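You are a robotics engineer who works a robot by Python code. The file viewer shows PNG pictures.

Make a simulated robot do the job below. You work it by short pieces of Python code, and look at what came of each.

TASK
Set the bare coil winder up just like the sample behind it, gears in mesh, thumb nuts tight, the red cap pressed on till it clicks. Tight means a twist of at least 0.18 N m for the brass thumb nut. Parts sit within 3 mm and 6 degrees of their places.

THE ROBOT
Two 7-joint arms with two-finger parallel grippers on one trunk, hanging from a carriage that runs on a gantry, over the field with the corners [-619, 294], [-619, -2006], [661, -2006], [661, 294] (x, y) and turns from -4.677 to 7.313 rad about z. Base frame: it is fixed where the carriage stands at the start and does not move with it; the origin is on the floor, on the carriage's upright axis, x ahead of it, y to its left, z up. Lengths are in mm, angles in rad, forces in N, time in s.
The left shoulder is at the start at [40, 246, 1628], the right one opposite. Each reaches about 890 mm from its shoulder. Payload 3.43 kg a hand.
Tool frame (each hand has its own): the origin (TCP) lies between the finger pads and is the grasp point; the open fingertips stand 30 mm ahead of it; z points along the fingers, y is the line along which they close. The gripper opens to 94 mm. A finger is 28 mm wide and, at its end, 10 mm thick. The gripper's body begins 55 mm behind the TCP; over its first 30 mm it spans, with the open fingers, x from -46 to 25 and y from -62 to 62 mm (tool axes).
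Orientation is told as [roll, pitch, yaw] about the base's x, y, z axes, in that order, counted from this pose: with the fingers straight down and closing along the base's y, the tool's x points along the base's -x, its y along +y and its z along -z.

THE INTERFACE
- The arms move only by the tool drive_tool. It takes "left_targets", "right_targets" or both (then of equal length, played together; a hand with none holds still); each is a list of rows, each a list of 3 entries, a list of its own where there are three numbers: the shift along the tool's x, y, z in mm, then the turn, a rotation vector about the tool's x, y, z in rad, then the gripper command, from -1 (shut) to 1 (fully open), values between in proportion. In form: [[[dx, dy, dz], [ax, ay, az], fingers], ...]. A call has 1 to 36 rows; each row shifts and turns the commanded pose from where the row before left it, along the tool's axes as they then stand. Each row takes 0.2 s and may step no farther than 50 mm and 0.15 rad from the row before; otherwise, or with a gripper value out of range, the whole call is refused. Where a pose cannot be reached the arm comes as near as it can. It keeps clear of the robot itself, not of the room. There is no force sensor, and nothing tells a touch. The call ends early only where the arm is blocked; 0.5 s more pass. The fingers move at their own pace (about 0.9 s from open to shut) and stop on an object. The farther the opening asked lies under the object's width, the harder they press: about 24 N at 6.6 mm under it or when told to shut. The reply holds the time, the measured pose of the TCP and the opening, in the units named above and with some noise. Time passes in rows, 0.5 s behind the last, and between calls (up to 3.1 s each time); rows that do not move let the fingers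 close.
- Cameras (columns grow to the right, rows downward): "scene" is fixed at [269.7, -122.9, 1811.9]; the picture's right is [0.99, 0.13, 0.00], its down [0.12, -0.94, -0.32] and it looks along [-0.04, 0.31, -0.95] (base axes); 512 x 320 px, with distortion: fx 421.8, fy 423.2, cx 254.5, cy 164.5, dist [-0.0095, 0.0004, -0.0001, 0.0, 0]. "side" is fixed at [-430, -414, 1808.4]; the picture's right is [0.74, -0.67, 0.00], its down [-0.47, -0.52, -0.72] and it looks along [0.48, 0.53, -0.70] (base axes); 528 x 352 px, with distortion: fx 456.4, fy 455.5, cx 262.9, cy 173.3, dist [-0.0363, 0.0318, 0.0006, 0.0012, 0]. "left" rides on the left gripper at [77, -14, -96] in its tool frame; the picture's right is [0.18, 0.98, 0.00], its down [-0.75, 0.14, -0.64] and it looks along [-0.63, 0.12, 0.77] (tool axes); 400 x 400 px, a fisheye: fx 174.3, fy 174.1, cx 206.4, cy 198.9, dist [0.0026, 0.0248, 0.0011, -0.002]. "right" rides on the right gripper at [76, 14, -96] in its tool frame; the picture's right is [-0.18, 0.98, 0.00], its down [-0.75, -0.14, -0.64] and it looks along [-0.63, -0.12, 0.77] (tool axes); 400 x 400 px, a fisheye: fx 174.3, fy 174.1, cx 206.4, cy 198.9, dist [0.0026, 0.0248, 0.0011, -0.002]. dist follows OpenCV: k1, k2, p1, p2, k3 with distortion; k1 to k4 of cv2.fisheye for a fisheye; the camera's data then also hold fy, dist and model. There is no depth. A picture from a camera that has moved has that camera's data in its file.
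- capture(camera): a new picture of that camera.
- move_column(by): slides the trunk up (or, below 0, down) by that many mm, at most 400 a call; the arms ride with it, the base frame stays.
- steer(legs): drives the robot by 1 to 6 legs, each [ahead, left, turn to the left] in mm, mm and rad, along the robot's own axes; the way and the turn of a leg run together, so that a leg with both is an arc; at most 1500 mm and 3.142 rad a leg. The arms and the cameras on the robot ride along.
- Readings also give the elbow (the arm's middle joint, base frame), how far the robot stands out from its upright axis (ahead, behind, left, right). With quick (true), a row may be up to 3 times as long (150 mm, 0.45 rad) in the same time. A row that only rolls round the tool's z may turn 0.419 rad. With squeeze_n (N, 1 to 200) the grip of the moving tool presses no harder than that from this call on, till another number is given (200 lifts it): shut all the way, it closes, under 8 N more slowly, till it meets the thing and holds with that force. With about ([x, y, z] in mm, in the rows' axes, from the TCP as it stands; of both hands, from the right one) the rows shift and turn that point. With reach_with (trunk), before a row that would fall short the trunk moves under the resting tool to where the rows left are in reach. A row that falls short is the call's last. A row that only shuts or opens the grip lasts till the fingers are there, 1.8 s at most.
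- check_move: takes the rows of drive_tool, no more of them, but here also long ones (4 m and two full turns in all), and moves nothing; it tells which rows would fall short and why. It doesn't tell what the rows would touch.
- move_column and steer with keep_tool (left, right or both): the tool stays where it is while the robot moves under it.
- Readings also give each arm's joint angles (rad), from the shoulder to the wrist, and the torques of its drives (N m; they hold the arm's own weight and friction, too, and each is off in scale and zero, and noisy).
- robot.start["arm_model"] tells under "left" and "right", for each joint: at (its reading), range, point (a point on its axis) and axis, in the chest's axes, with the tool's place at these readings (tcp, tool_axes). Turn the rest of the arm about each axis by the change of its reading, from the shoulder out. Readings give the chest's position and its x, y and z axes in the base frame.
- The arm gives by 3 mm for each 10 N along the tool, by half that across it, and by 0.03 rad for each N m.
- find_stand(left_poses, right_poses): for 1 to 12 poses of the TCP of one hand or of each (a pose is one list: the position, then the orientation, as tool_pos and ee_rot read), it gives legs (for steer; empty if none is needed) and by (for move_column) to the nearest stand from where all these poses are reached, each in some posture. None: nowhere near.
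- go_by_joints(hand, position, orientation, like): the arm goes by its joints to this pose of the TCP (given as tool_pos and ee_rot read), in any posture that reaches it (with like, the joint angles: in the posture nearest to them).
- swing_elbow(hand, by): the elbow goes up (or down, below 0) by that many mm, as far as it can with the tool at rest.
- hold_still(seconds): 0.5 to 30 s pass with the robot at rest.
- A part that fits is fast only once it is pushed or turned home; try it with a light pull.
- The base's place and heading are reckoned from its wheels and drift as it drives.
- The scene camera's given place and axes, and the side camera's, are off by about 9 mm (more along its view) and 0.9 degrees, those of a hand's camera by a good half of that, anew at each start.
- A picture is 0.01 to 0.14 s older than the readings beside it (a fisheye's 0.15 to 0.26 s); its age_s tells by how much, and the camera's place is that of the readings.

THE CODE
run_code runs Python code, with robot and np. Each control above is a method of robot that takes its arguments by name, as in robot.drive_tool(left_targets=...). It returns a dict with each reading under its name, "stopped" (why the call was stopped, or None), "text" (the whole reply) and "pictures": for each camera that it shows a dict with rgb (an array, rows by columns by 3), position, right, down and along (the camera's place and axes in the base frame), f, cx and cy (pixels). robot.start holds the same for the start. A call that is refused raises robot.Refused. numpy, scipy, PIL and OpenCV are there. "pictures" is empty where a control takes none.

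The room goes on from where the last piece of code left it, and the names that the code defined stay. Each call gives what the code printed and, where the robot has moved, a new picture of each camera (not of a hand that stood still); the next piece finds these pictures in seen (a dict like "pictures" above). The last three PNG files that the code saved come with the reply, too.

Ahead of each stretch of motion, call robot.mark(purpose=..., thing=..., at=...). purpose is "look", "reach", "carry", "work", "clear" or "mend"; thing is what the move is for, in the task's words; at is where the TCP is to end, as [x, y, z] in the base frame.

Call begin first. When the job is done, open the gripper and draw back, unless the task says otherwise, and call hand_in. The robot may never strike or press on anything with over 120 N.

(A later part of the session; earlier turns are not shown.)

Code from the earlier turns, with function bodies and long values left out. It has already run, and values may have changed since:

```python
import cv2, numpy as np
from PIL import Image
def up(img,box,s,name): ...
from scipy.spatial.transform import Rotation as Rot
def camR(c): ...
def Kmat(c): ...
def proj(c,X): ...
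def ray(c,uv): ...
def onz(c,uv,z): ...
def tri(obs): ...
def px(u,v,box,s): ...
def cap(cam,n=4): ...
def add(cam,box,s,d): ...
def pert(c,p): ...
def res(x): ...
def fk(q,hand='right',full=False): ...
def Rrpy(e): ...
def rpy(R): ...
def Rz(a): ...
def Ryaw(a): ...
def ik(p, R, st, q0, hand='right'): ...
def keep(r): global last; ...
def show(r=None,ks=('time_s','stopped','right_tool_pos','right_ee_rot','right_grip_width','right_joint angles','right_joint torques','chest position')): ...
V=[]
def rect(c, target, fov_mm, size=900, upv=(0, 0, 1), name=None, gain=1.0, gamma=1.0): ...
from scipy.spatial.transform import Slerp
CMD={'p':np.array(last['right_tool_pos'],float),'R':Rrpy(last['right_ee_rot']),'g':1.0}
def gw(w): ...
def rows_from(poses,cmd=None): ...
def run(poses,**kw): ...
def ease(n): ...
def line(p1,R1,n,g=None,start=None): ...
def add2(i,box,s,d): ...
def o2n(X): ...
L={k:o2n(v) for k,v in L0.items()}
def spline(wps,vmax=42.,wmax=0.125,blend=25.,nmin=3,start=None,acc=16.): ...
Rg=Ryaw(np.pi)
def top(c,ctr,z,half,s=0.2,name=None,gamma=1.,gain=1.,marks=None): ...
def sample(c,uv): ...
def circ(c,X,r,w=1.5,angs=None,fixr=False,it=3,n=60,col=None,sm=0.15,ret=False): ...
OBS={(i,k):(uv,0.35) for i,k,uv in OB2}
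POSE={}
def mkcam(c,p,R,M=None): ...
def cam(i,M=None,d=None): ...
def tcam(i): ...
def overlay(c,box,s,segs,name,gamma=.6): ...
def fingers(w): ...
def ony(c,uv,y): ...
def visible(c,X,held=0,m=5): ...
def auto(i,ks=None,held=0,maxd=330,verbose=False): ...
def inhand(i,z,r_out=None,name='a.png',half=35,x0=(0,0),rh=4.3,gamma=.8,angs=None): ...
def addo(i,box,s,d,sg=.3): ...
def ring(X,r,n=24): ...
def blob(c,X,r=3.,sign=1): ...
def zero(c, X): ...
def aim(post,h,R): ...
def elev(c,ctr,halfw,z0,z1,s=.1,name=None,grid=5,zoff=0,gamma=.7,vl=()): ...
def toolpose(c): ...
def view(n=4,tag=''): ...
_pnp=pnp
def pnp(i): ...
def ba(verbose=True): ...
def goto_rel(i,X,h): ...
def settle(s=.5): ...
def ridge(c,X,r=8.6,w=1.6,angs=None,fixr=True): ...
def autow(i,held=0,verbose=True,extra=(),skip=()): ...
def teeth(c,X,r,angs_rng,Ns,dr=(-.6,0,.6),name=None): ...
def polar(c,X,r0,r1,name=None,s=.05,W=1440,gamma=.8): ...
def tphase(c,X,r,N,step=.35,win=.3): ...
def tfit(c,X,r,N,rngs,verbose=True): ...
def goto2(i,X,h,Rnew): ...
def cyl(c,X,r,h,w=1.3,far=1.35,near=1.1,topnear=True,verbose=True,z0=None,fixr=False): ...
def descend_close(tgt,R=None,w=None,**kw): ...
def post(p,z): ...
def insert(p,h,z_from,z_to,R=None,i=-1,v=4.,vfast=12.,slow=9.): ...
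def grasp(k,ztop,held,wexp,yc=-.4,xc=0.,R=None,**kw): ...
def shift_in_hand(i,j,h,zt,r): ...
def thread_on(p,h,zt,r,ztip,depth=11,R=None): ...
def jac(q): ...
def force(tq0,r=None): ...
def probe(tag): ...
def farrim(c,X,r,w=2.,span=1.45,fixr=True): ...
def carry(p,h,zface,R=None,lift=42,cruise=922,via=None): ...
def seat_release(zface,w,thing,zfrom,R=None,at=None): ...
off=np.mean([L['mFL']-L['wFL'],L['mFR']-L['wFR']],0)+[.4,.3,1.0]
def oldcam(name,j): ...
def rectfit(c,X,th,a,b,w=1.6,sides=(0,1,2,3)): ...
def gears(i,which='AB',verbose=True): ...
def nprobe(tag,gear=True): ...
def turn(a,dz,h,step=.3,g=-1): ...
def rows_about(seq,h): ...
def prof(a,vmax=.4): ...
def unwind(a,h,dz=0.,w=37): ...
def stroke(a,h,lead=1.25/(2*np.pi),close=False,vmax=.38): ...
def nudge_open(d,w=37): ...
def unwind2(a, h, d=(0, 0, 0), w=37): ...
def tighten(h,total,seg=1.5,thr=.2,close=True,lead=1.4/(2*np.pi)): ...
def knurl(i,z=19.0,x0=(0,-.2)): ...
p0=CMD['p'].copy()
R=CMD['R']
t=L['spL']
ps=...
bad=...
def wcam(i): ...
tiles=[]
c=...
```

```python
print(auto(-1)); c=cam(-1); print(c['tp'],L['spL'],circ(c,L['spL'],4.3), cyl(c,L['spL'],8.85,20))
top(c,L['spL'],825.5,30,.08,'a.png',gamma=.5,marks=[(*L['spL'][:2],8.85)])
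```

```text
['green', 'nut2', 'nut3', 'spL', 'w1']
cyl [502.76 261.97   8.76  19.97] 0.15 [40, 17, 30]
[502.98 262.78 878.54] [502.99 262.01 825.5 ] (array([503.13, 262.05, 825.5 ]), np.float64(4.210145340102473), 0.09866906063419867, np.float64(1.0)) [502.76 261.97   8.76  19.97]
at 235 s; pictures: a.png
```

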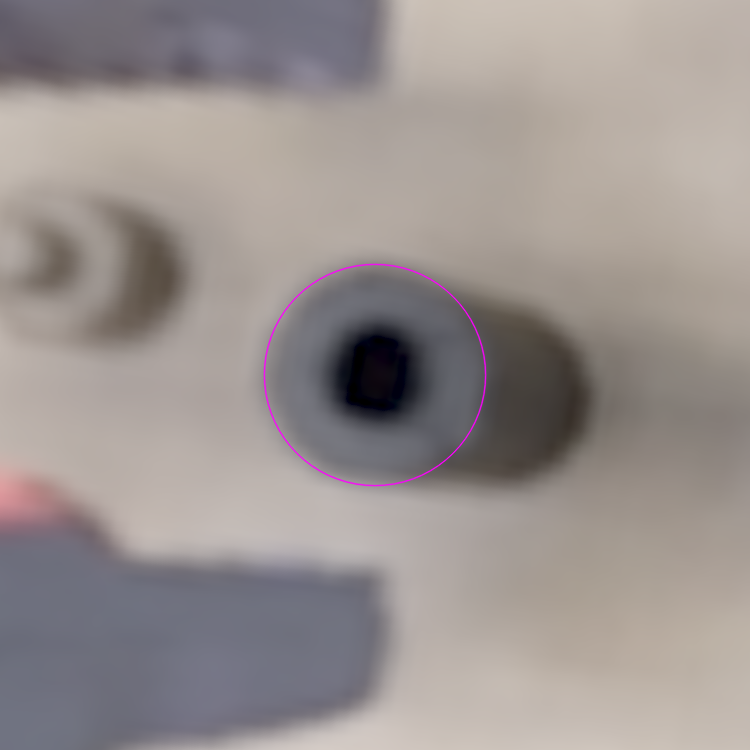

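```python
L['spL']=np.array([502.9,262.0,825.5])
zt=grasp('spL',17,9,17.8)
print(inhand(-1,zt[2],8.85,half=22,x0=zt[:2],gamma=.5))
```

```text
grasp at [502.77 260.91 841.96]
t 236.7 stop None pos [503.2, 261.7, 840.7] err [ 0.43  0.79 -1.26] rot err(mrad) [-3.   -3.    0.59] w 16.9 q7 0.253 tq [11.12, 9.86, 4.3, -1.38, -0.02, 0.22, 0.05]
in hand [ 0.34 -0.22 16.12] [502.5  261.84 841.62]
hole (array([ 0.08,  0.47, 16.12]), np.float64(4.710432229273323), 0.1808211960717491, np.float64(0.8833333333333333))
rim (array([-2.11, -0.89, 16.12]), np.float64(6.314433679372331), 0.11119078129566873, np.float64(0.9375))
((array([ 0.08,  0.47, 16.12]), np.float64(4.710432229273323), 0.1808211960717491, np.float64(0.8833333333333333)), (array([-2.11, -0.89, 16.12]), np.float64(6.314433679372331), 0.11119078129566873, np.float64(0.9375)))
at 237 s; pictures: scene, right, side, a.png
```

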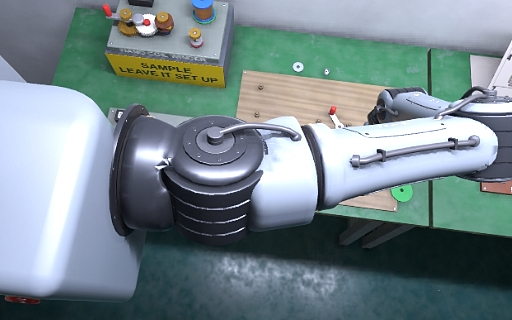

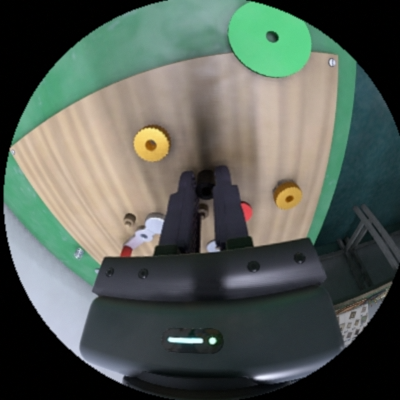

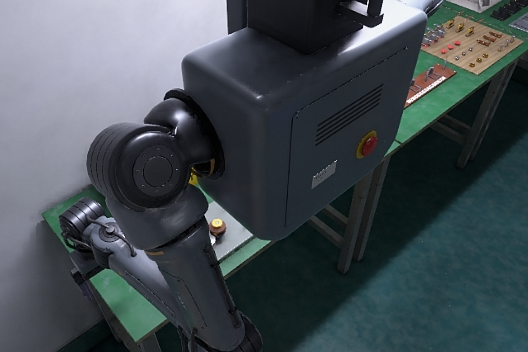

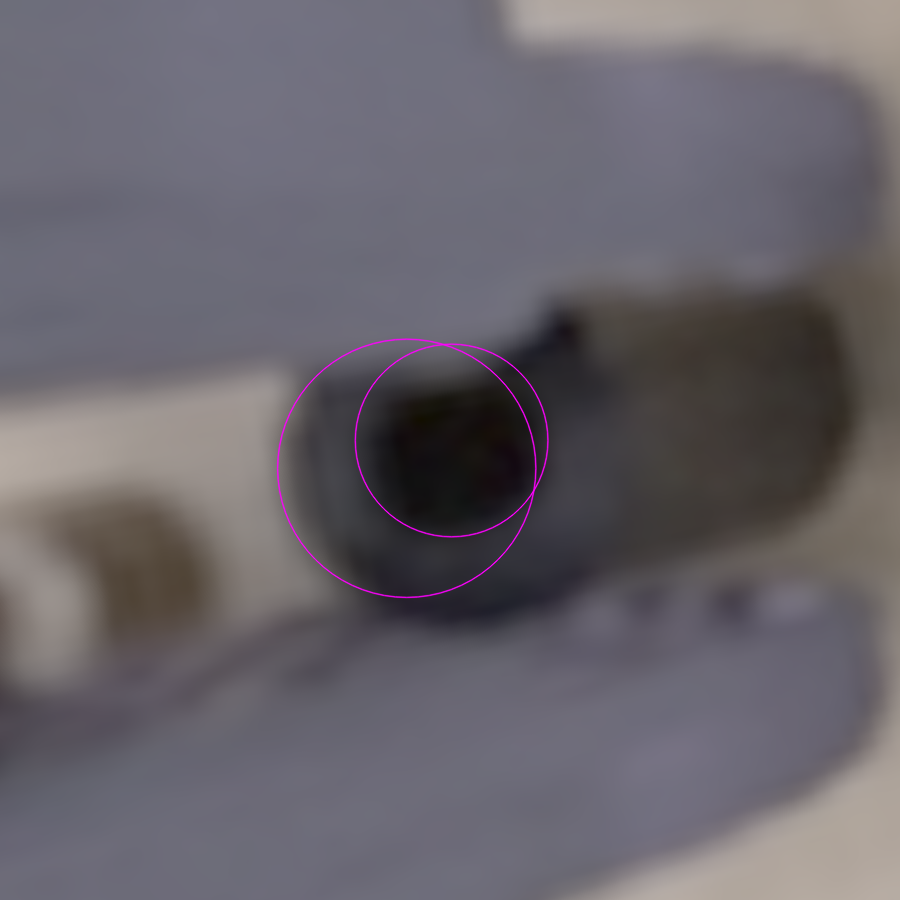

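```python
c=tcam(-1)
print(circ(c,[.3,-.3,16.1],8.85,angs=np.pi+np.linspace(-.45,.6,30),fixr=True), circ(c,[.3,-.3,36.1],8.85,angs=np.linspace(-.7,.4,30),fixr=True))
h=np.array([.3,-.3,36.1])
robot.mark(purpose='carry',thing='long black spacer',at=[-109.3,213.1,871.])
carry('A',h,875.4+4.5,lift=42,cruise=928)
autow(-1,held=9,skip=('At',)); gears(-1); pnp(-1); c=cam(-1); print('face',c['tp']+c['tR']@h,'post',L['At'])
ct=tcam(-1)
print(circ(ct,[.3,-.3,16.1],8.85,angs=np.pi+np.linspace(-.45,.6,30),fixr=True), circ(ct,[.3,-.3,36.1],8.85,angs=np.linspace(-.7,.4,30),fixr=True))
top(ct,(0,0),16.1,22,.05,'a.png',gamma=.5,marks=[(.3,-.3,8.85),(.3,-.3,4.3)]); up(c['rgb'],(120,80,300,260),5,'b.png')
```

```text
(array([ 0.54, -0.38, 16.1 ]), 8.85, 0.041087822148998754, np.float64(1.0)) (array([-0.16, -0.52, 36.1 ]), 8.85, 0.04134183093275078, np.float64(1.0))
t 240.9 stop None pos [-110.1, 212.6, 915.3] err [ 0.01 -1.52 -0.7 ] rot err(mrad) [-4.  -6.  -0.6] w 16.9 q7 1.761 tq [15.26, -2.66, 7.12, 0.82, 0.03, 0.15, 0.04]
[('wBL', [0.1, -0.8]), ('z0', [0.0, -0.1]), ('z1', [-0.0, 0.0]), ('z2', [0.0, 0.1]), ('z3', [-0.1, 0.1])]
Bg [ 0.03 -0.5   0.  ] phase -0.481 0.018 22
face [-110.5   213.53  879.88] post [-109.29  213.17  875.85]
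(array([ 0.53, -0.21, 16.1 ]), 8.85, 0.0468130472229058, np.float64(1.0)) (array([-0.21, -0.86, 36.1 ]), 8.85, 0.035654561928946116, np.float64(1.0))
at 241 s; pictures: scene, right, side, a.png, b.png
```

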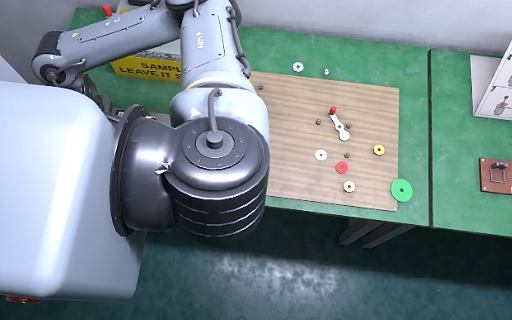

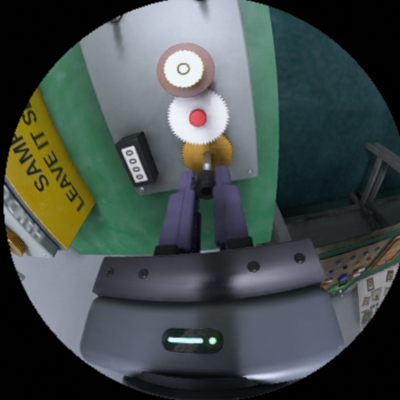

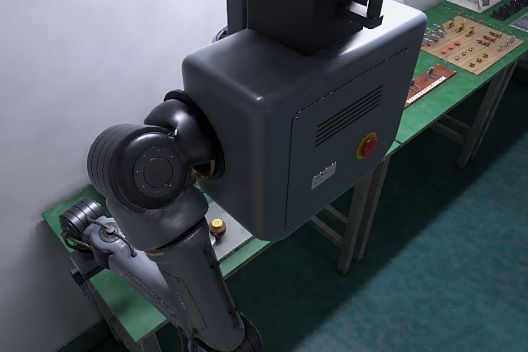

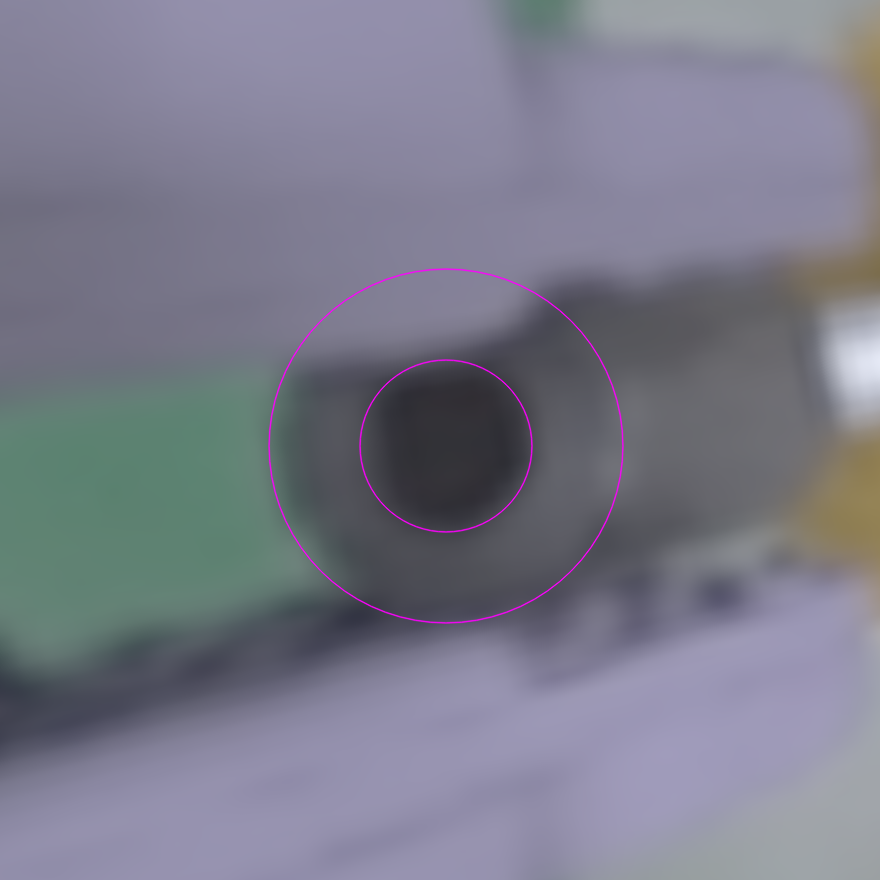

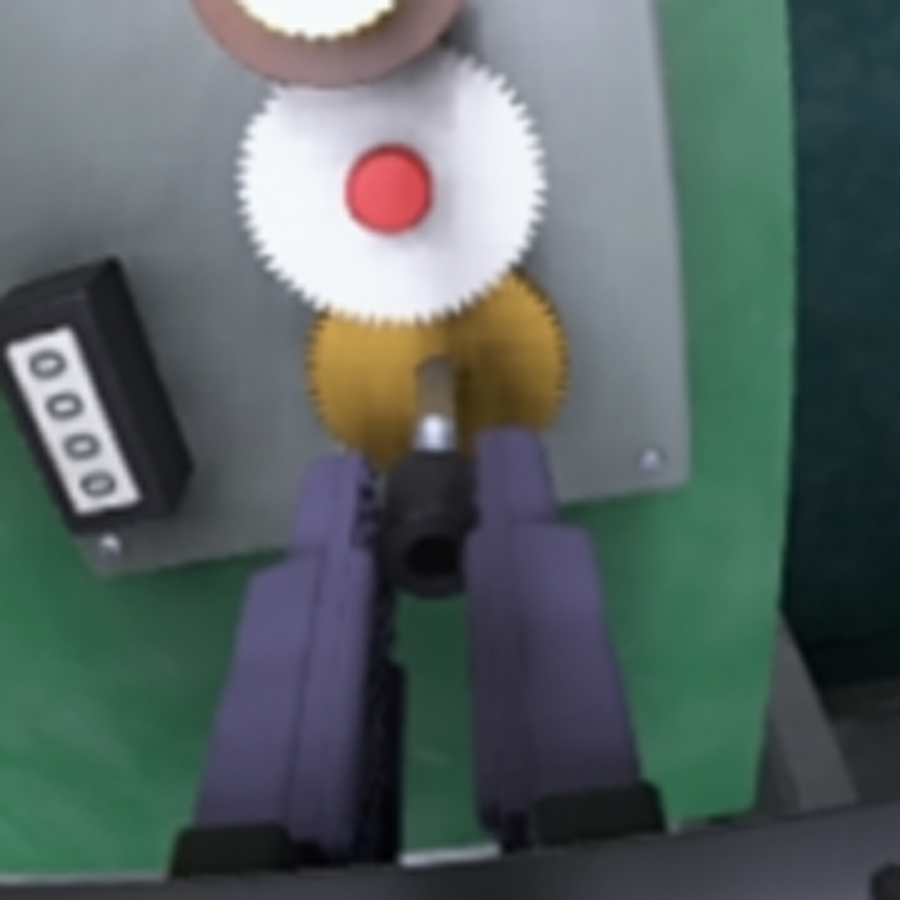

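```python
c=cam(-1)
def ov(c,items,box,k=7,name='a.png',gamma=.8):
    x0,y0,x1,y1=box; im=cv2.resize(c['f32'][y0:y1,x0:x1],None,fx=k,fy=k,interpolation=cv2.INTER_CUBIC); im=np.ascontiguousarray((np.clip(im/255,0,1)**gamma*255).astype(np.uint8))
    for X,r,col in items:
        a=np.linspace(0,2*np.pi,72); uv=proj(c,np.array(X)+r*np.c_[np.cos(a),np.sin(a),0*a]); q=((uv-[x0,y0]+.5)*k-.5)
        for p in q[::2]: cv2.circle(im,(int(round(p[0])),int(round(p[1]))),1,col,-1)
    Image.fromarray(im).save(name)
ov(c,[(post('A',835),4,(0,255,0)),(post('A',871),4,(0,255,0)),(post('A',835),27,(0,255,0)),(post('B',854.5),8,(0,255,0)),(c['tp']+c['tR']@h,8.85,(255,0,255))],(160,90,250,210),8)
print(POSE[len(V)-1])
```

```text
[-0.65 -0.33 -0.34 -0.    0.    0.  ]
at 241 s; pictures: a.png
```

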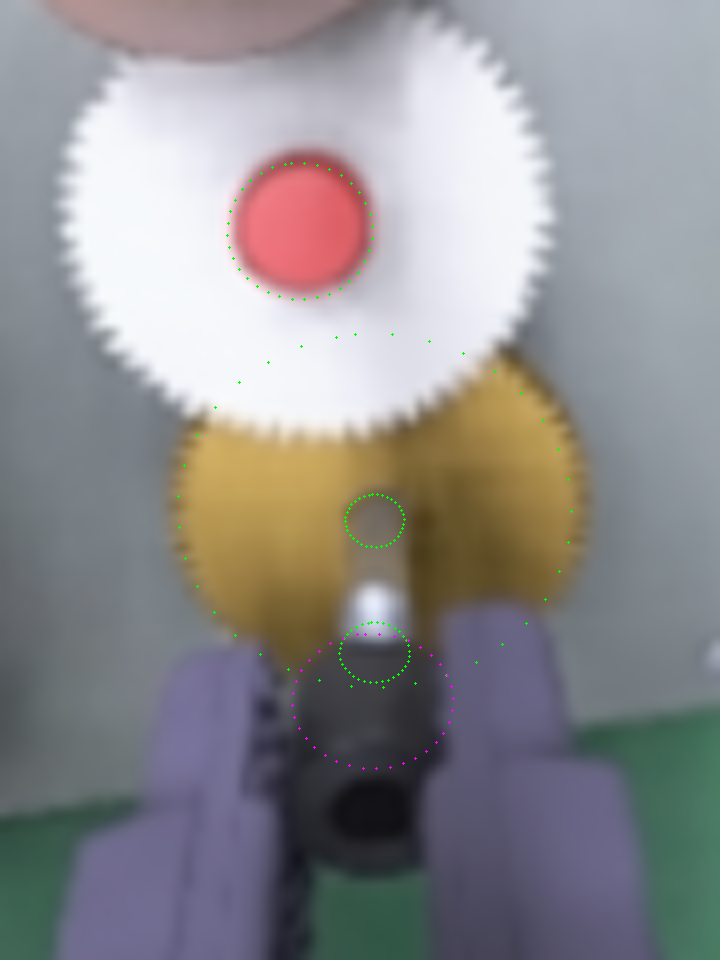

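```python
h=np.array([.2,-.35,36.1])
ok=thread_on('A',h,16.1,8.85,875.4,depth=13); print(ok)
```

```text
t 242.8 stop None pos [-109.3, 213.1, 897.7] err [-0.49 -0.55 -0.82] rot err(mrad) [-2.   -2.   -1.41] w 16.9 q7 1.726 tq [15.41, -3.12, 6.65, 0.69, -0.03, 0.15, 0.01]
z lag 0.43 shift (np.float64(0.9776604528085698), np.float64(0.0))
True
at 243 s; pictures: scene, right, side, c.png
```

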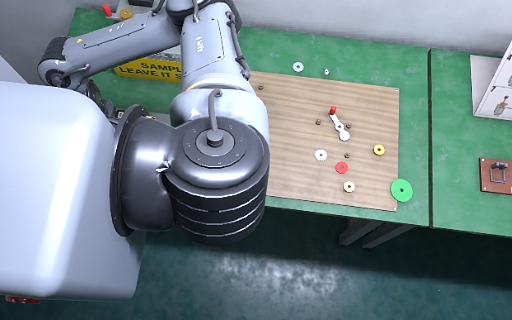

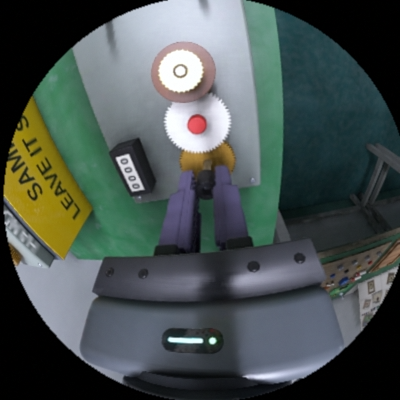

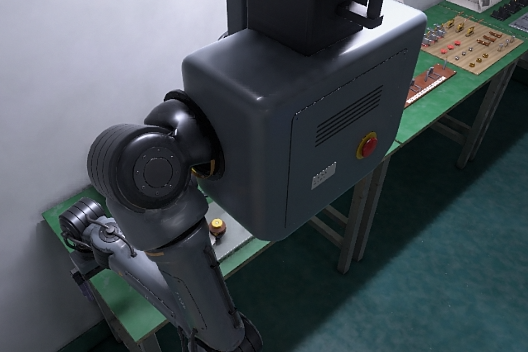

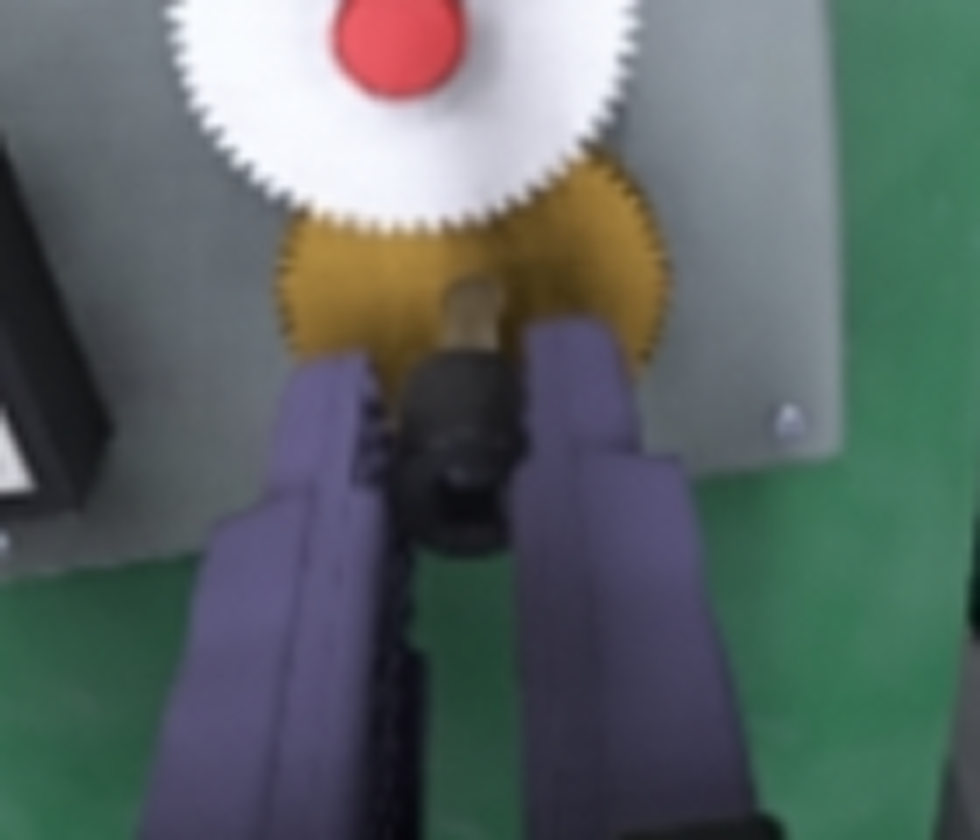

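```python
c=seat_release(835.2,28,'long black spacer',875.4-13)
autow(-1,held=9,skip=('At',)); gears(-1); pnp(-1); c=cam(-1); print(c['tp'])
ov(c,[(post('A',855),8.85,(0,255,0)),(post('A',835),8.85,(0,255,0)),(post('A',871),4,(0,255,0))],(160,120,250,230),8,gamma=.6)
```

```text
t 244.1 stop None pos [-108.0, 212.7, 871.2] err [ 0.81 -0.95 -0.12] rot err(mrad) [-2.   -2.   -1.41] w 16.9 q7 1.665 tq [14.74, -2.18, 5.49, 1.11, -0.33, 0.25, 0.06]
   seat force [ 1.98 -1.36 -1.26]
t 245.1 stop None pos [-108.4, 212.8, 870.6] err [ 0.41 -0.85 -0.72] rot err(mrad) [-2.   -2.   -1.41] w 28.0 q7 1.663 tq [15.05, -4.01, 6.67, 1.15, -0.04, 0.23, 0.05]
[('z0', [0.0, -0.1]), ('z1', [0.1, -0.0]), ('z2', [-0.0, -0.0]), ('z3', [0.0, 0.0])]
Bg [-0.06 -0.42  0.  ] phase -0.499 0.006 22
[-108.58  212.98  870.25]
at 245 s; pictures: scene, right, side, a.png
```

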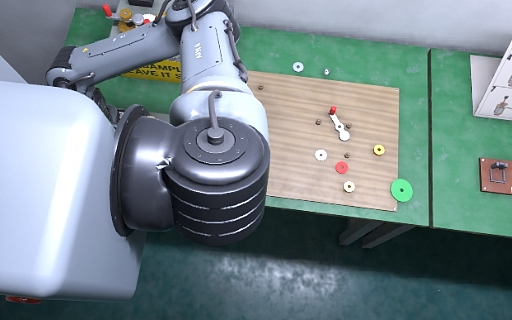

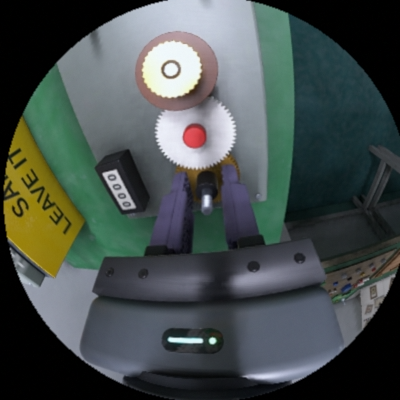

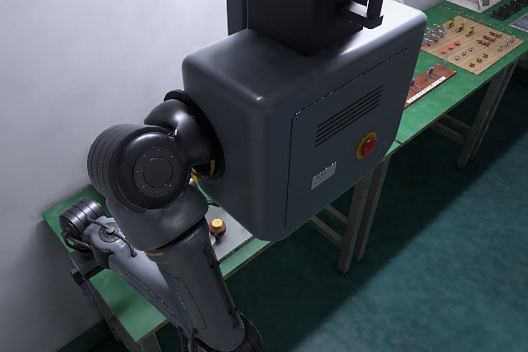

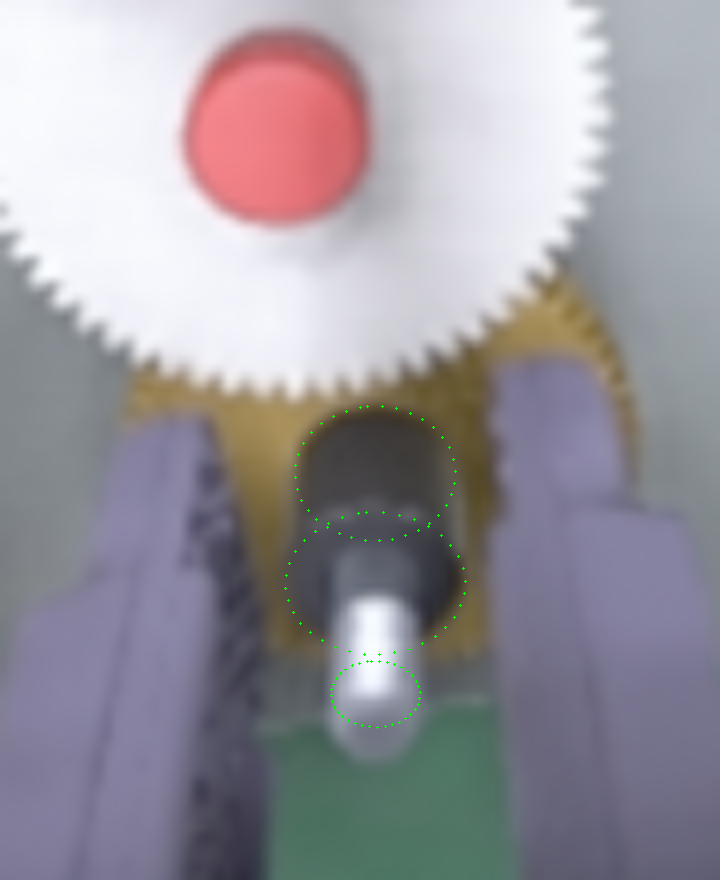

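```python
X=np.array([440,352,813.5]); cand=[]
for i in range(len(V)):
    c=cam(i); d=X-c['position']; D=np.linalg.norm(d)
    if D<260 and visible(c,X,0,2): cand.append((i,V[i]['tag'],round(D),round(-d[2]/D,2),c['position'].round(0).tolist()))
for x in cand: print(x)
print({k:v for k,v in L.items() if 'cr' in k.lower()})
```

```text
(3, 'hover brass', 239, np.float64(0.68), [469.0, 180.0, 977.0])
(4, 'grasp brass', 213, np.float64(0.55), [468.0, 177.0, 931.0])
(11, 'hover steel', 152, np.float64(1.0), [446.0, 346.0, 965.0])
(12, 'grasp steel', 117, np.float64(1.0), [450.0, 347.0, 930.0])
(27, 'hover brownB', 196, np.float64(0.81), [392.0, 247.0, 972.0])
(29, 'released brownB', 131, np.float64(0.88), [415.0, 296.0, 930.0])
(30, 'hover white', 205, np.float64(0.75), [391.0, 225.0, 968.0])
(37, 'hover cap', 229, np.float64(0.66), [611.0, 327.0, 963.0])
(56, 'hover brownB 2', 160, np.float64(0.92), [413.0, 297.0, 961.0])
(57, 'grasp brownB', 132, np.float64(0.88), [413.0, 296.0, 930.0])
(61, 'hover ysq', 242, np.float64(0.63), [552.0, 504.0, 966.0])
{'crank': array([443.39, 348.19, 813.49])}
at 245 s; pictures: none, as the robot has not moved
```

```python
ims=[]
for i in (12,11,57,30):
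    im=top(cam(i),(440,355),813.5,55,.2,gamma=1.)
    for x in range(390,495,10): cv2.line(im,(int((x-385)/.2),0),(int((x-385)/.2),8),(255,255,0),1); cv2.putText(im,str(x),(int((x-385)/.2)-10,20),0,.33,(255,255,0),1)
    for y in range(300,411,10): cv2.line(im,(0,int((410-y)/.2)),(8,int((410-y)/.2)),(255,255,0),1); cv2.putText(im,str(y),(10,int((410-y)/.2)+4),0,.33,(255,255,0),1)
    ims.append(im)
Image.fromarray(np.vstack([np.hstack(ims[:2]),np.hstack(ims[2:])])).save('a.png')
As=post('A',863)+off
print(off,As)
top(cam(0),As,As[2],60,.13,'b.png',gamma=.8)
elev(cam(1),As,65,As[2]-50,As[2]+45,s=.13,name='c.png',zoff=off[2]); print(cam(0)['position'],cam(1)['position'])
```

```text
[  0.72 280.22 110.99] [-108.58  493.34  973.99]
[ -58.5   331.19 1237.07] [-20.1  344.94 985.73]
at 245 s; pictures: a.png, b.png, c.png
```

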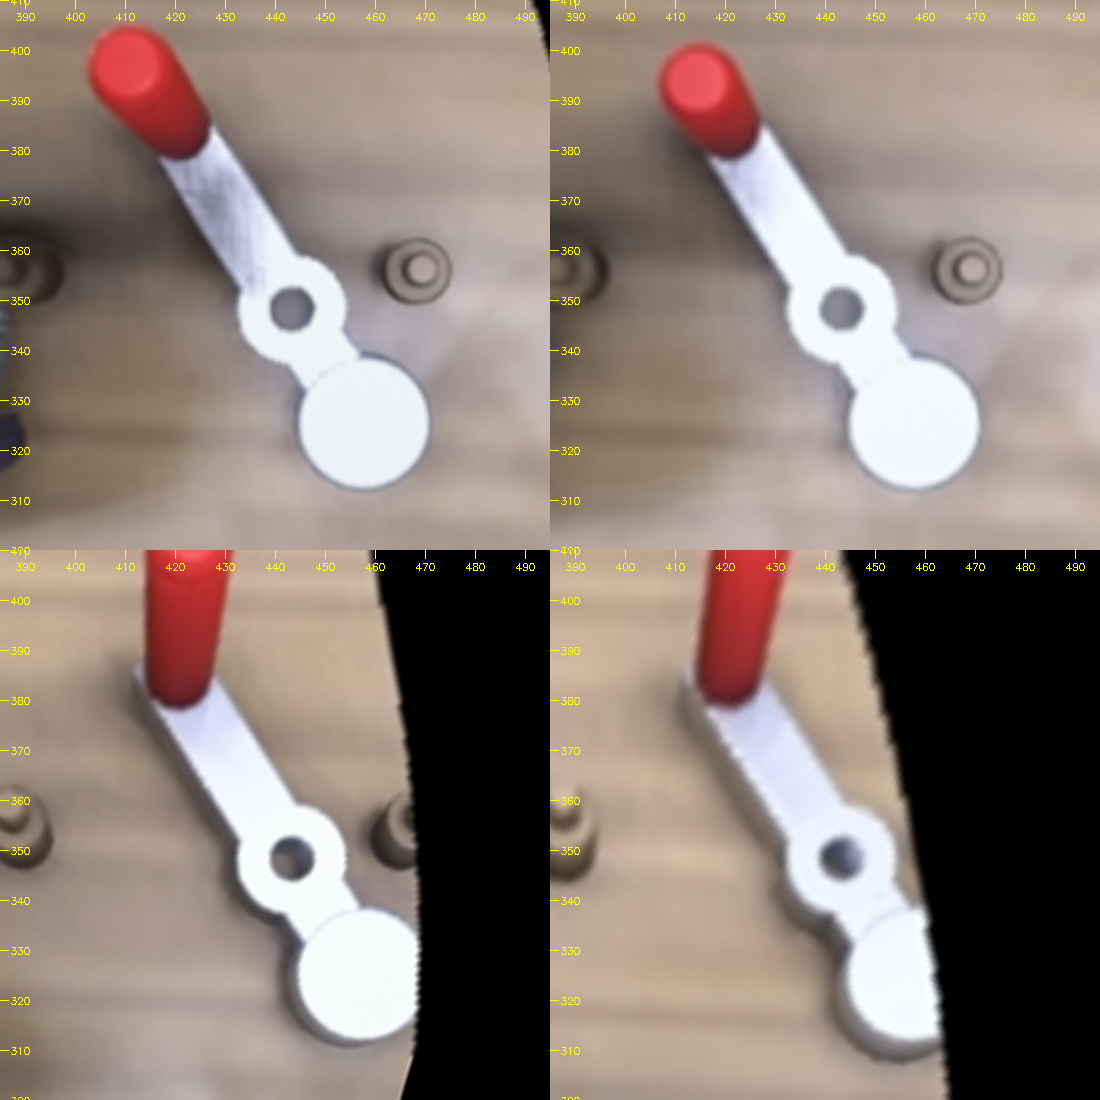

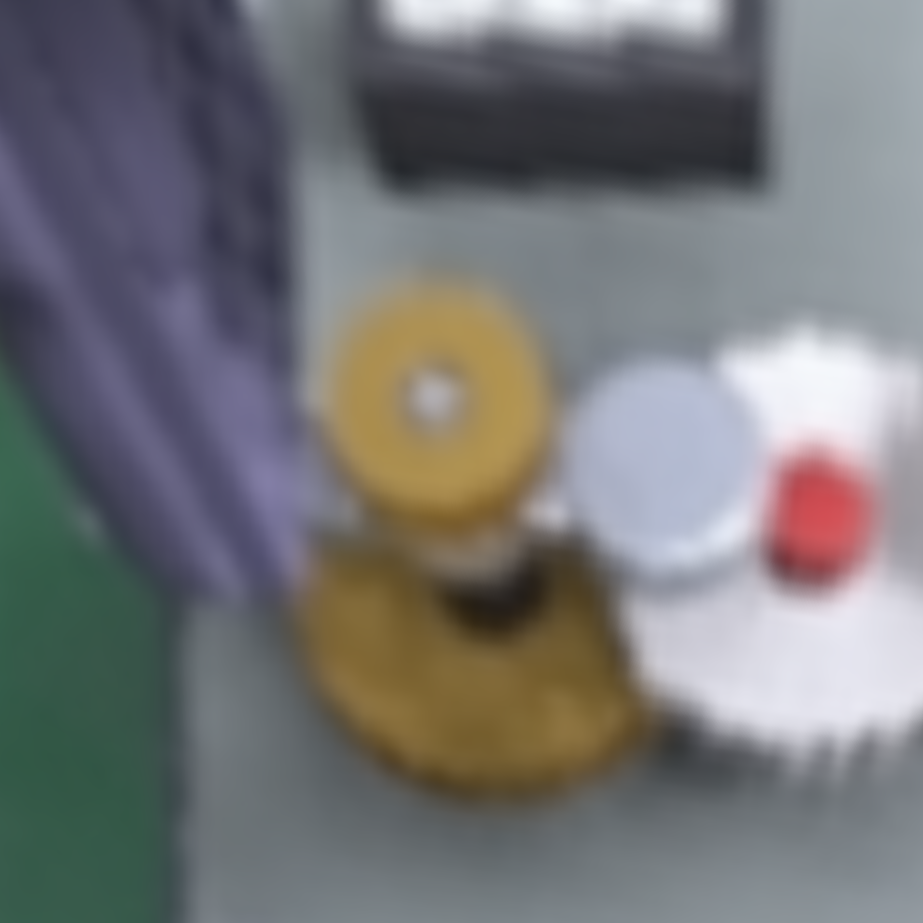

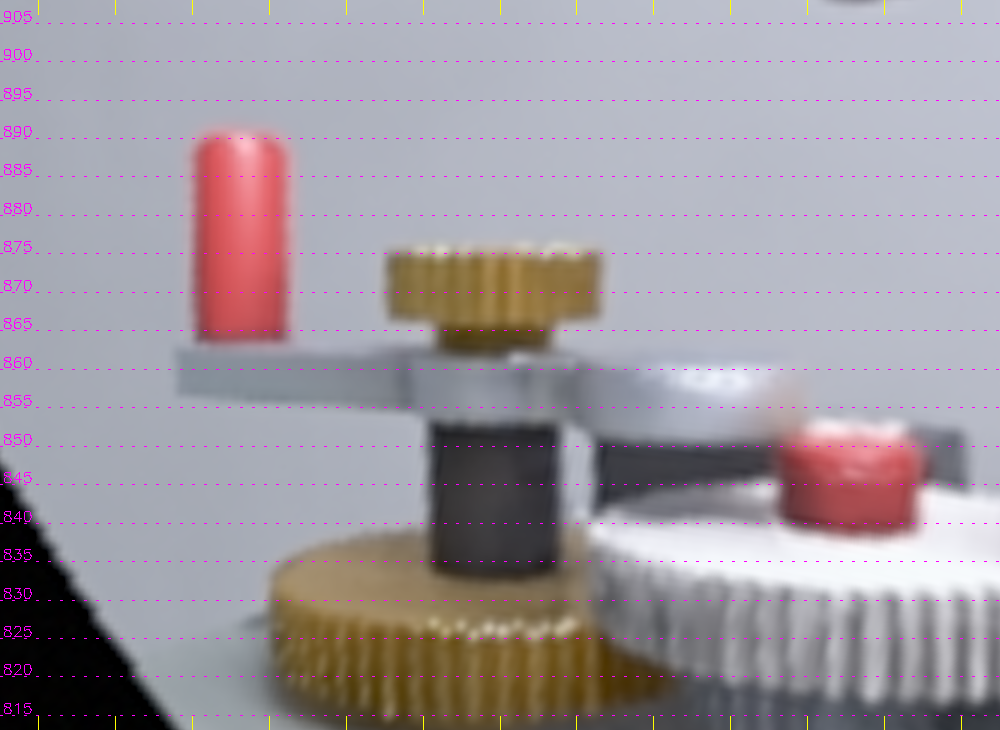

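```python
ac=np.radians(122.2); u=np.array([np.cos(ac),np.sin(ac),0]); Rc=Ryaw(ac)
print(Rc)
pc=L['crank']+24*u; pc[2]=880
robot.mark(purpose='clear',thing='long black spacer',at=[-108.8,213.6,930.])
p0=CMD['p'].copy(); sl=Slerp([0,1],Rot.from_matrix([Rg,Rc])); Rm=lambda s: sl(s).as_matrix()
w=[(np.r_[p0[:2],930],Rg,gw(28)),(np.r_[p0[:2]+.3*(pc-p0)[:2],945],Rm(.3),gw(26)),(np.r_[p0[:2]+.85*(pc-p0)[:2],912],Rm(.95),gw(26)),(pc,Rc,gw(26))]
ps=spline(w,blend=24); print(len(ps)); print(np.array([p[0] for p in ps[:8]]).round(1))
robot.mark(purpose='reach',thing='crank',at=[float(pc[0]),float(pc[1]),836.])
run(ps); settle(); c=view(8,'hover crank'); print(auto(-1,verbose=True)); c=cam(-1); print(c['tp'])
top(c,(440,355),813.5,55,.12,'a.png')
```

```text
[[ 0.53 -0.85  0.  ]
 [-0.85 -0.53  0.  ]
 [ 0.    0.   -1.  ]]
18
[[-108.8  213.7  880.5]
 [-108.8  213.7  904.9]
 [ -94.5  217.8  931.1]
 [ -56.3  228.7  934.9]
 [ -17.9  239.7  938.4]
 [  20.5  250.8  942. ]
 [  58.9  261.8  944.1]
 [  97.2  272.8  940.1]]
t 249.1 stop None pos [431.1, 368.9, 878.1] err [ 0.5  0.4 -1.9] rot err(mrad) [1.46 3.29 5.21] w 26.0 q7 1.41 tq [15.51, 7.1, 5.56, -1.3, -0.03, 0.18, 0.09]
crank [ 0.26 -0.11  0.  ] 4.3 0.05 1.0 True
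nut2 [-0.02  0.12  0.  ] 4.24 0.07 1.0 True
red [-0.07 -0.02  0.  ] 4.47 0.1 1.0 True
w1 [-0.09 -0.07  0.  ] 4.29 0.1 1.0 True
['crank', 'nut2', 'red', 'w1']
[429.93 368.77 878.29]
at 250 s; pictures: scene, right, side, a.png
```

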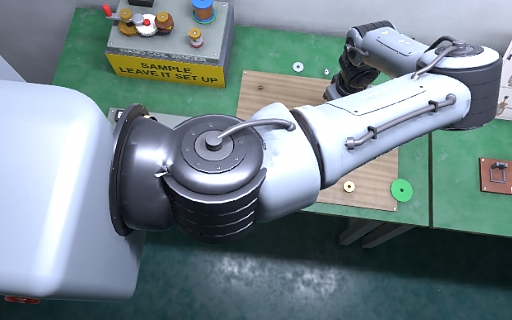

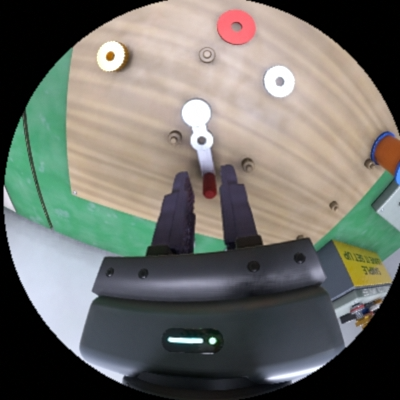

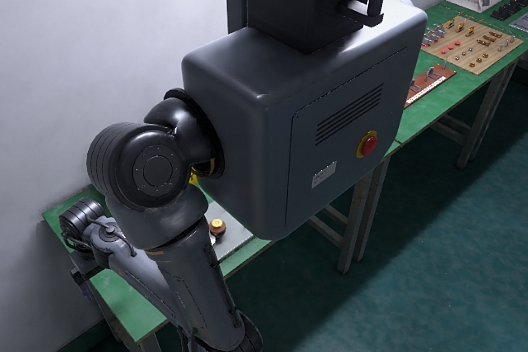

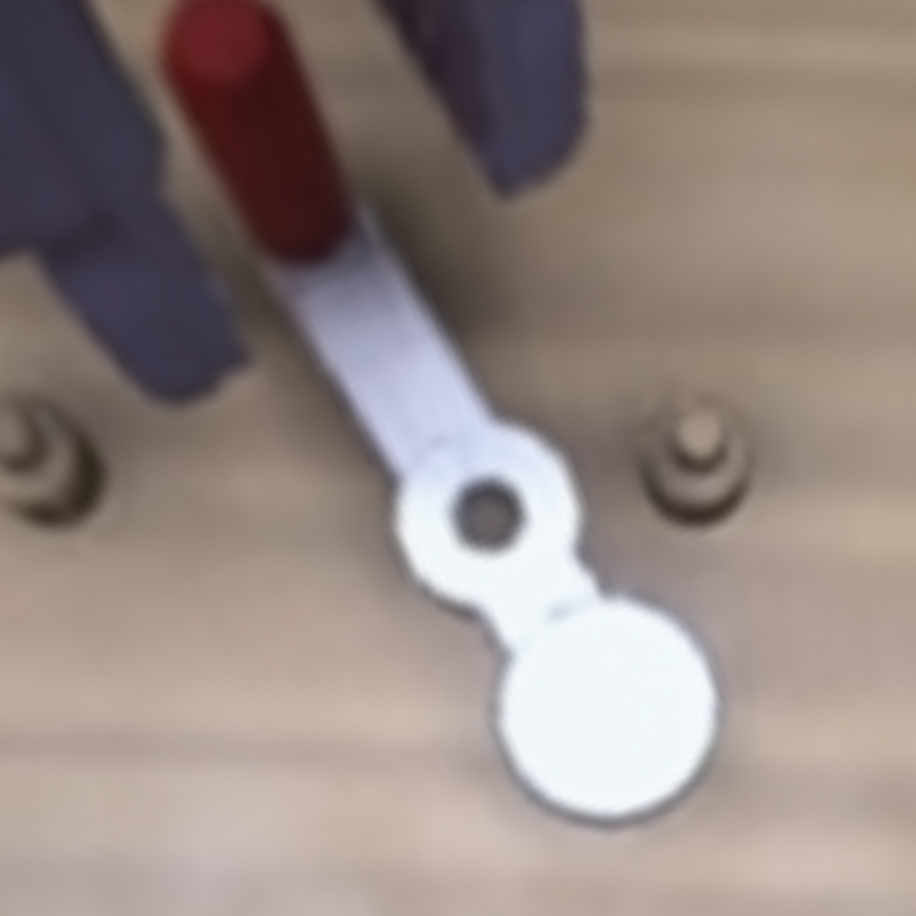

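```python
o1=circ(c,L['crank'],4.3); o2=circ(c,[457.8,325.4,813.5],13.); print(o1,o2)
d=o1[0]-o2[0]; a_=np.arctan2(d[1],d[0]); print(np.degrees(a_), 'tool x dir', np.degrees(np.arctan2(-c['tR'][1,0],-c['tR'][0,0])))
Rc2=Ryaw(ac+(a_-np.arctan2(-c['tR'][1,0],-c['tR'][0,0]))*.7)
zt=grasp('crank',22.6,0,12.5,xc=24.5,yc=-.3,R=Rc2)
ct=tcam(-1); o1=circ(ct,zt,4.3); o2=circ(ct,zt+[27,0,0],13); print(o1,o2)
top(ct,(15,0),zt[2],(55,35),.11,'a.png',marks=[(*o1[0][:2],4.3),(*o2[0][:2],13)])
```

```text
(array([443.65, 348.08, 813.49]), np.float64(4.302930399903946), 0.0498881909784435, np.float64(1.0)) (array([457.93, 325.03, 813.5 ]), np.float64(12.86310685115135), 0.05194412318034834, np.float64(0.9))
121.78133994757432 tool x dir 122.4777824090125
grasp at [430.89 368.52 837.85]
t 251.6 stop None pos [431.6, 368.3, 836.9] err [ 0.71 -0.22 -0.95] rot err(mrad) [-0.73  3.08  3.72] w 13.4 q7 1.401 tq [15.48, 7.95, 4.73, -1.44, -0.05, 0.29, 0.01]
in hand [23.81 -0.08 23.18] [430.8  368.39 836.68]
(array([24.01, -0.24, 23.18]), np.float64(4.454993373457714), 0.05253215706700809, np.float64(1.0)) (array([51.27, -0.14, 23.18]), np.float64(12.889756032712937), 0.052362907800773524, np.float64(0.95))
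at 252 s; pictures: scene, right, side, a.png
```

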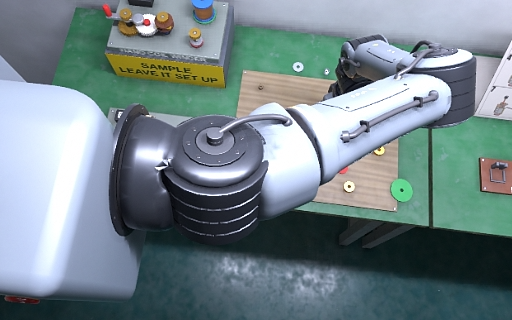

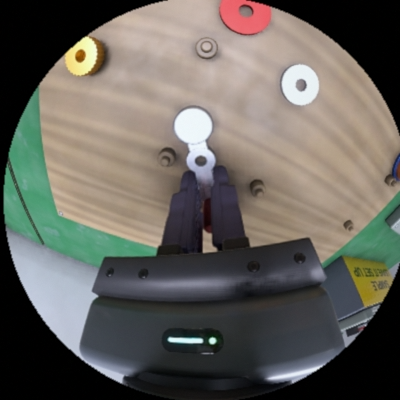

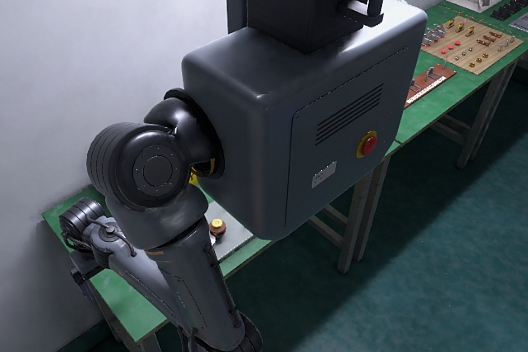

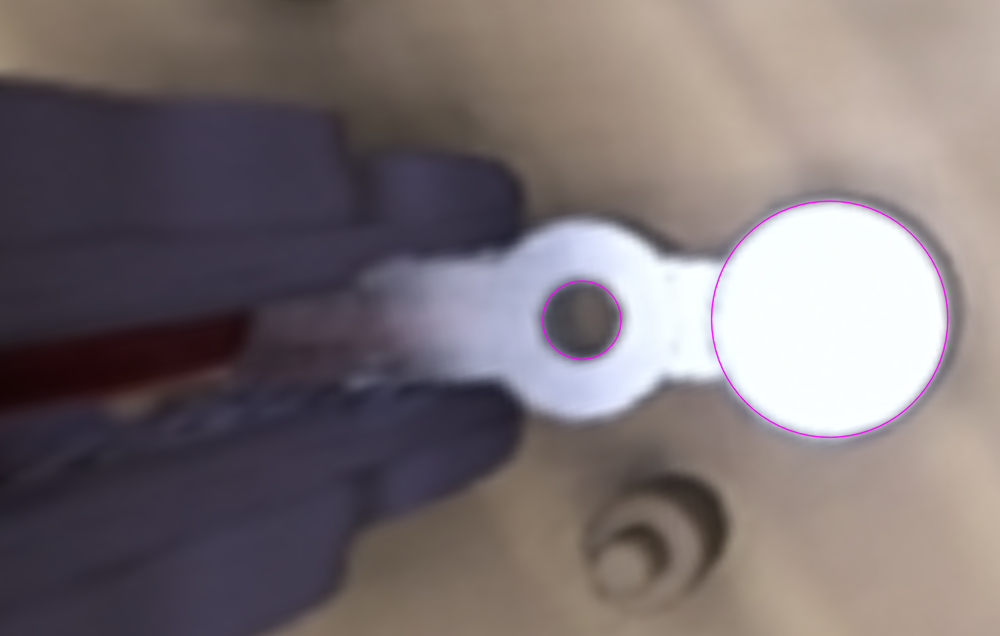

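```python
h=np.array([24.0,-.25,31.2])
robot.mark(purpose='carry',thing='crank',at=[-133.3,213.1,886.])
carry('A',h,875.4+4.5,R=Rg,lift=45,cruise=936)
ct=tcam(-1); o1=circ(ct,[24,-.25,23.2],4.3); o2=circ(ct,[51.3,-.2,23.2],13); print(o1,o2)
top(ct,(15,0),23.2,(55,35),.11,'a.png',marks=[(*o1[0][:2],4.3),(*o2[0][:2],13)])
autow(-1,held=9,skip=('At',)); gears(-1); pnp(-1); c=cam(-1); print('face',c['tp']+c['tR']@h,'post',L['At'])
up(c['rgb'],(100,30,300,230),5,'b.png')
```

```text
t 255.7 stop None pos [-134.6, 213.0, 910.2] err [-0.79 -1.17 -0.9 ] rot err(mrad) [-1.    1.   -1.41] w 13.3 q7 1.738 tq [15.73, -3.26, 7.26, 1.14, -0.16, 0.16, 0.08]
(array([25.15,  0.01, 23.2 ]), np.float64(4.335729885592419), 0.09345102568746144, np.float64(0.9)) (array([52.19,  0.32, 23.2 ]), np.float64(12.469736379363312), 0.15310441987220502, np.float64(1.0))
[('wFL', [-0.2, -0.4]), ('wBL', [0.4, -0.5]), ('z0', [-0.0, -0.1]), ('z1', [-0.0, 0.1]), ('z2', [0.0, 0.1]), ('z3', [-0.0, 0.2])]
Bg [-0.14 -0.53  0.  ] phase 0.5 0.049 19
face [-109.77  213.55  880.49] post [-109.29  213.17  875.85]
at 256 s; pictures: scene, right, side, a.png, b.png
```

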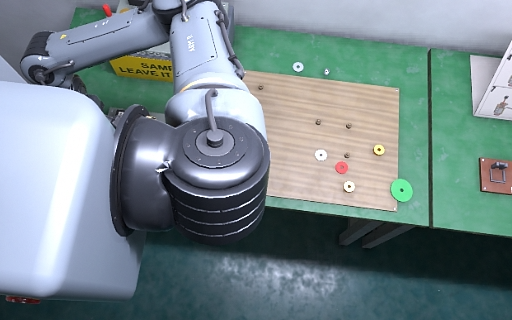

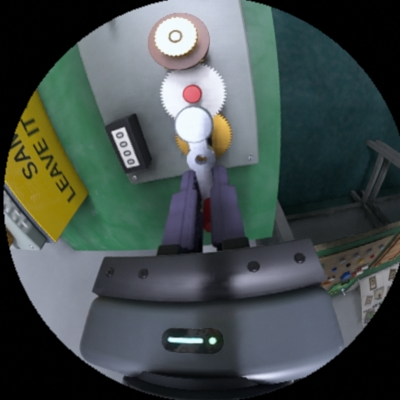

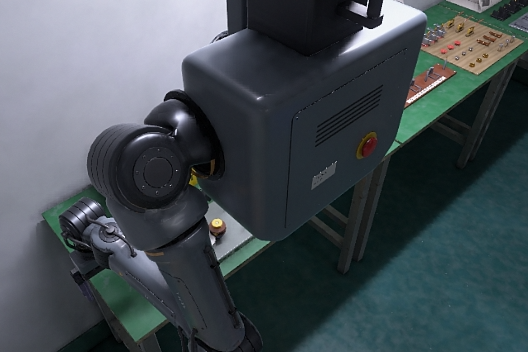

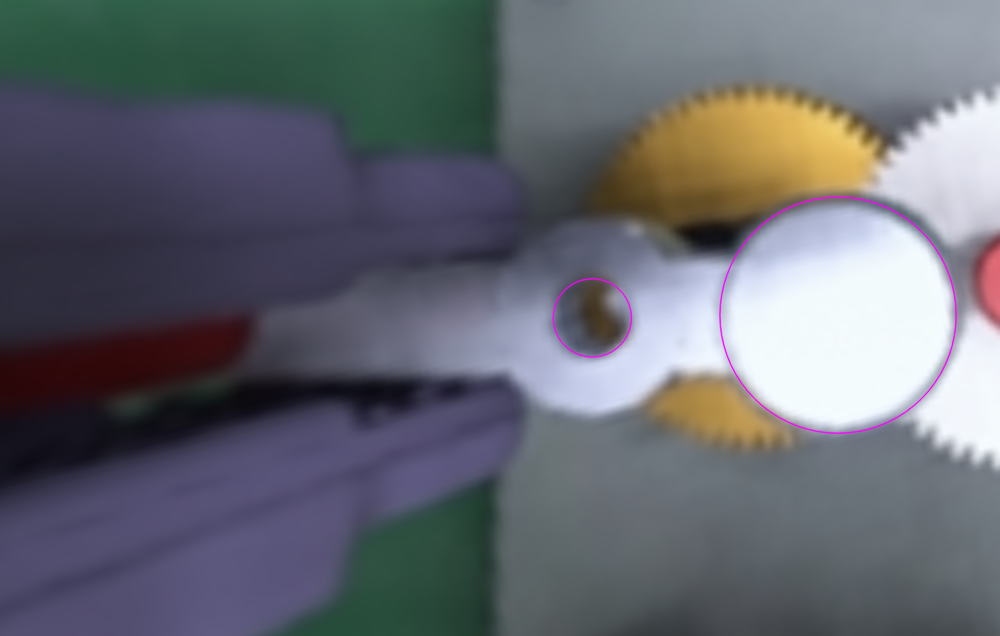

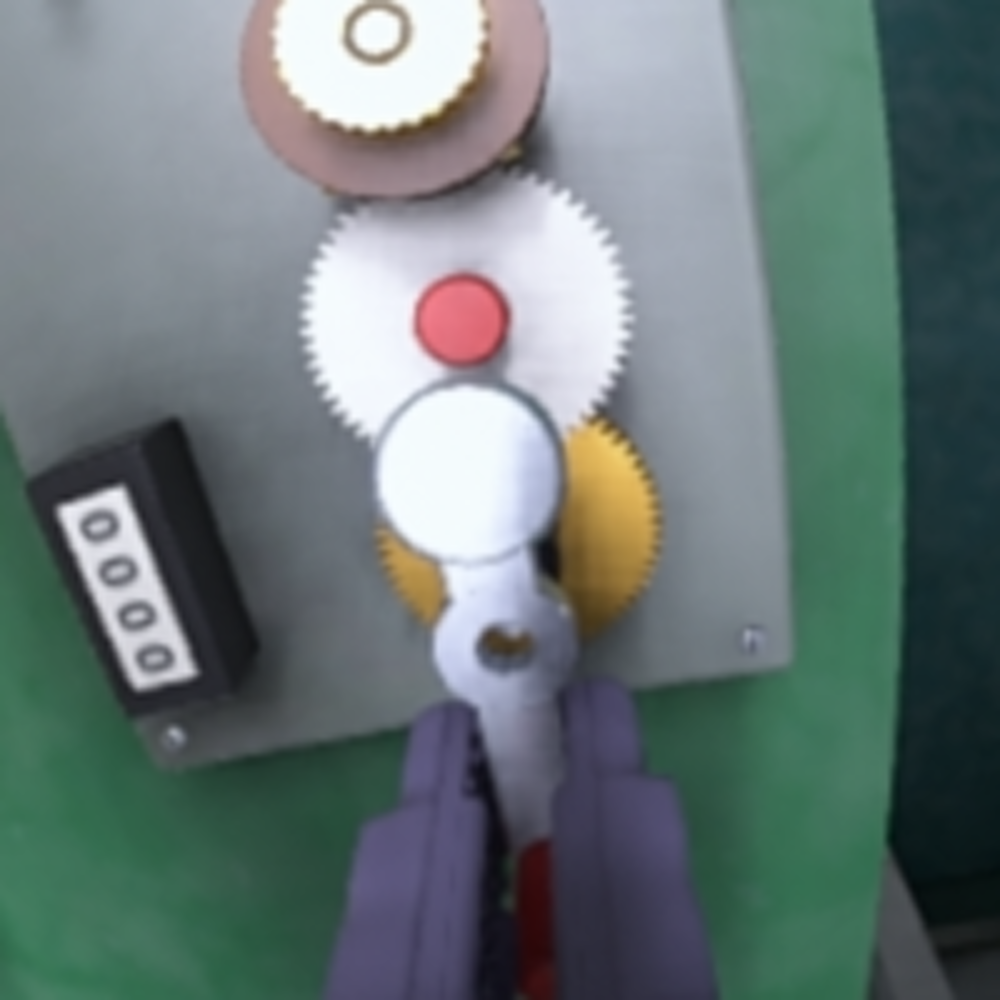

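```python
i1,i2=len(V)-2,len(V)-1
ims=[]
for i in (i1,i2):
    ct=tcam(i); im,_=rect(ct,[-18,0,5],50,size=(500,700),upv=(1,0,0),gamma=.55); ims.append(im)
Image.fromarray(np.hstack(ims)).save('a.png')
import matplotlib
```

```text
Traceback (most recent call last):
  File "code106", line 6, in <module>
    import matplotlib
ModuleNotFoundError: No module named 'matplotlib'
at 256 s; pictures: a.png
```

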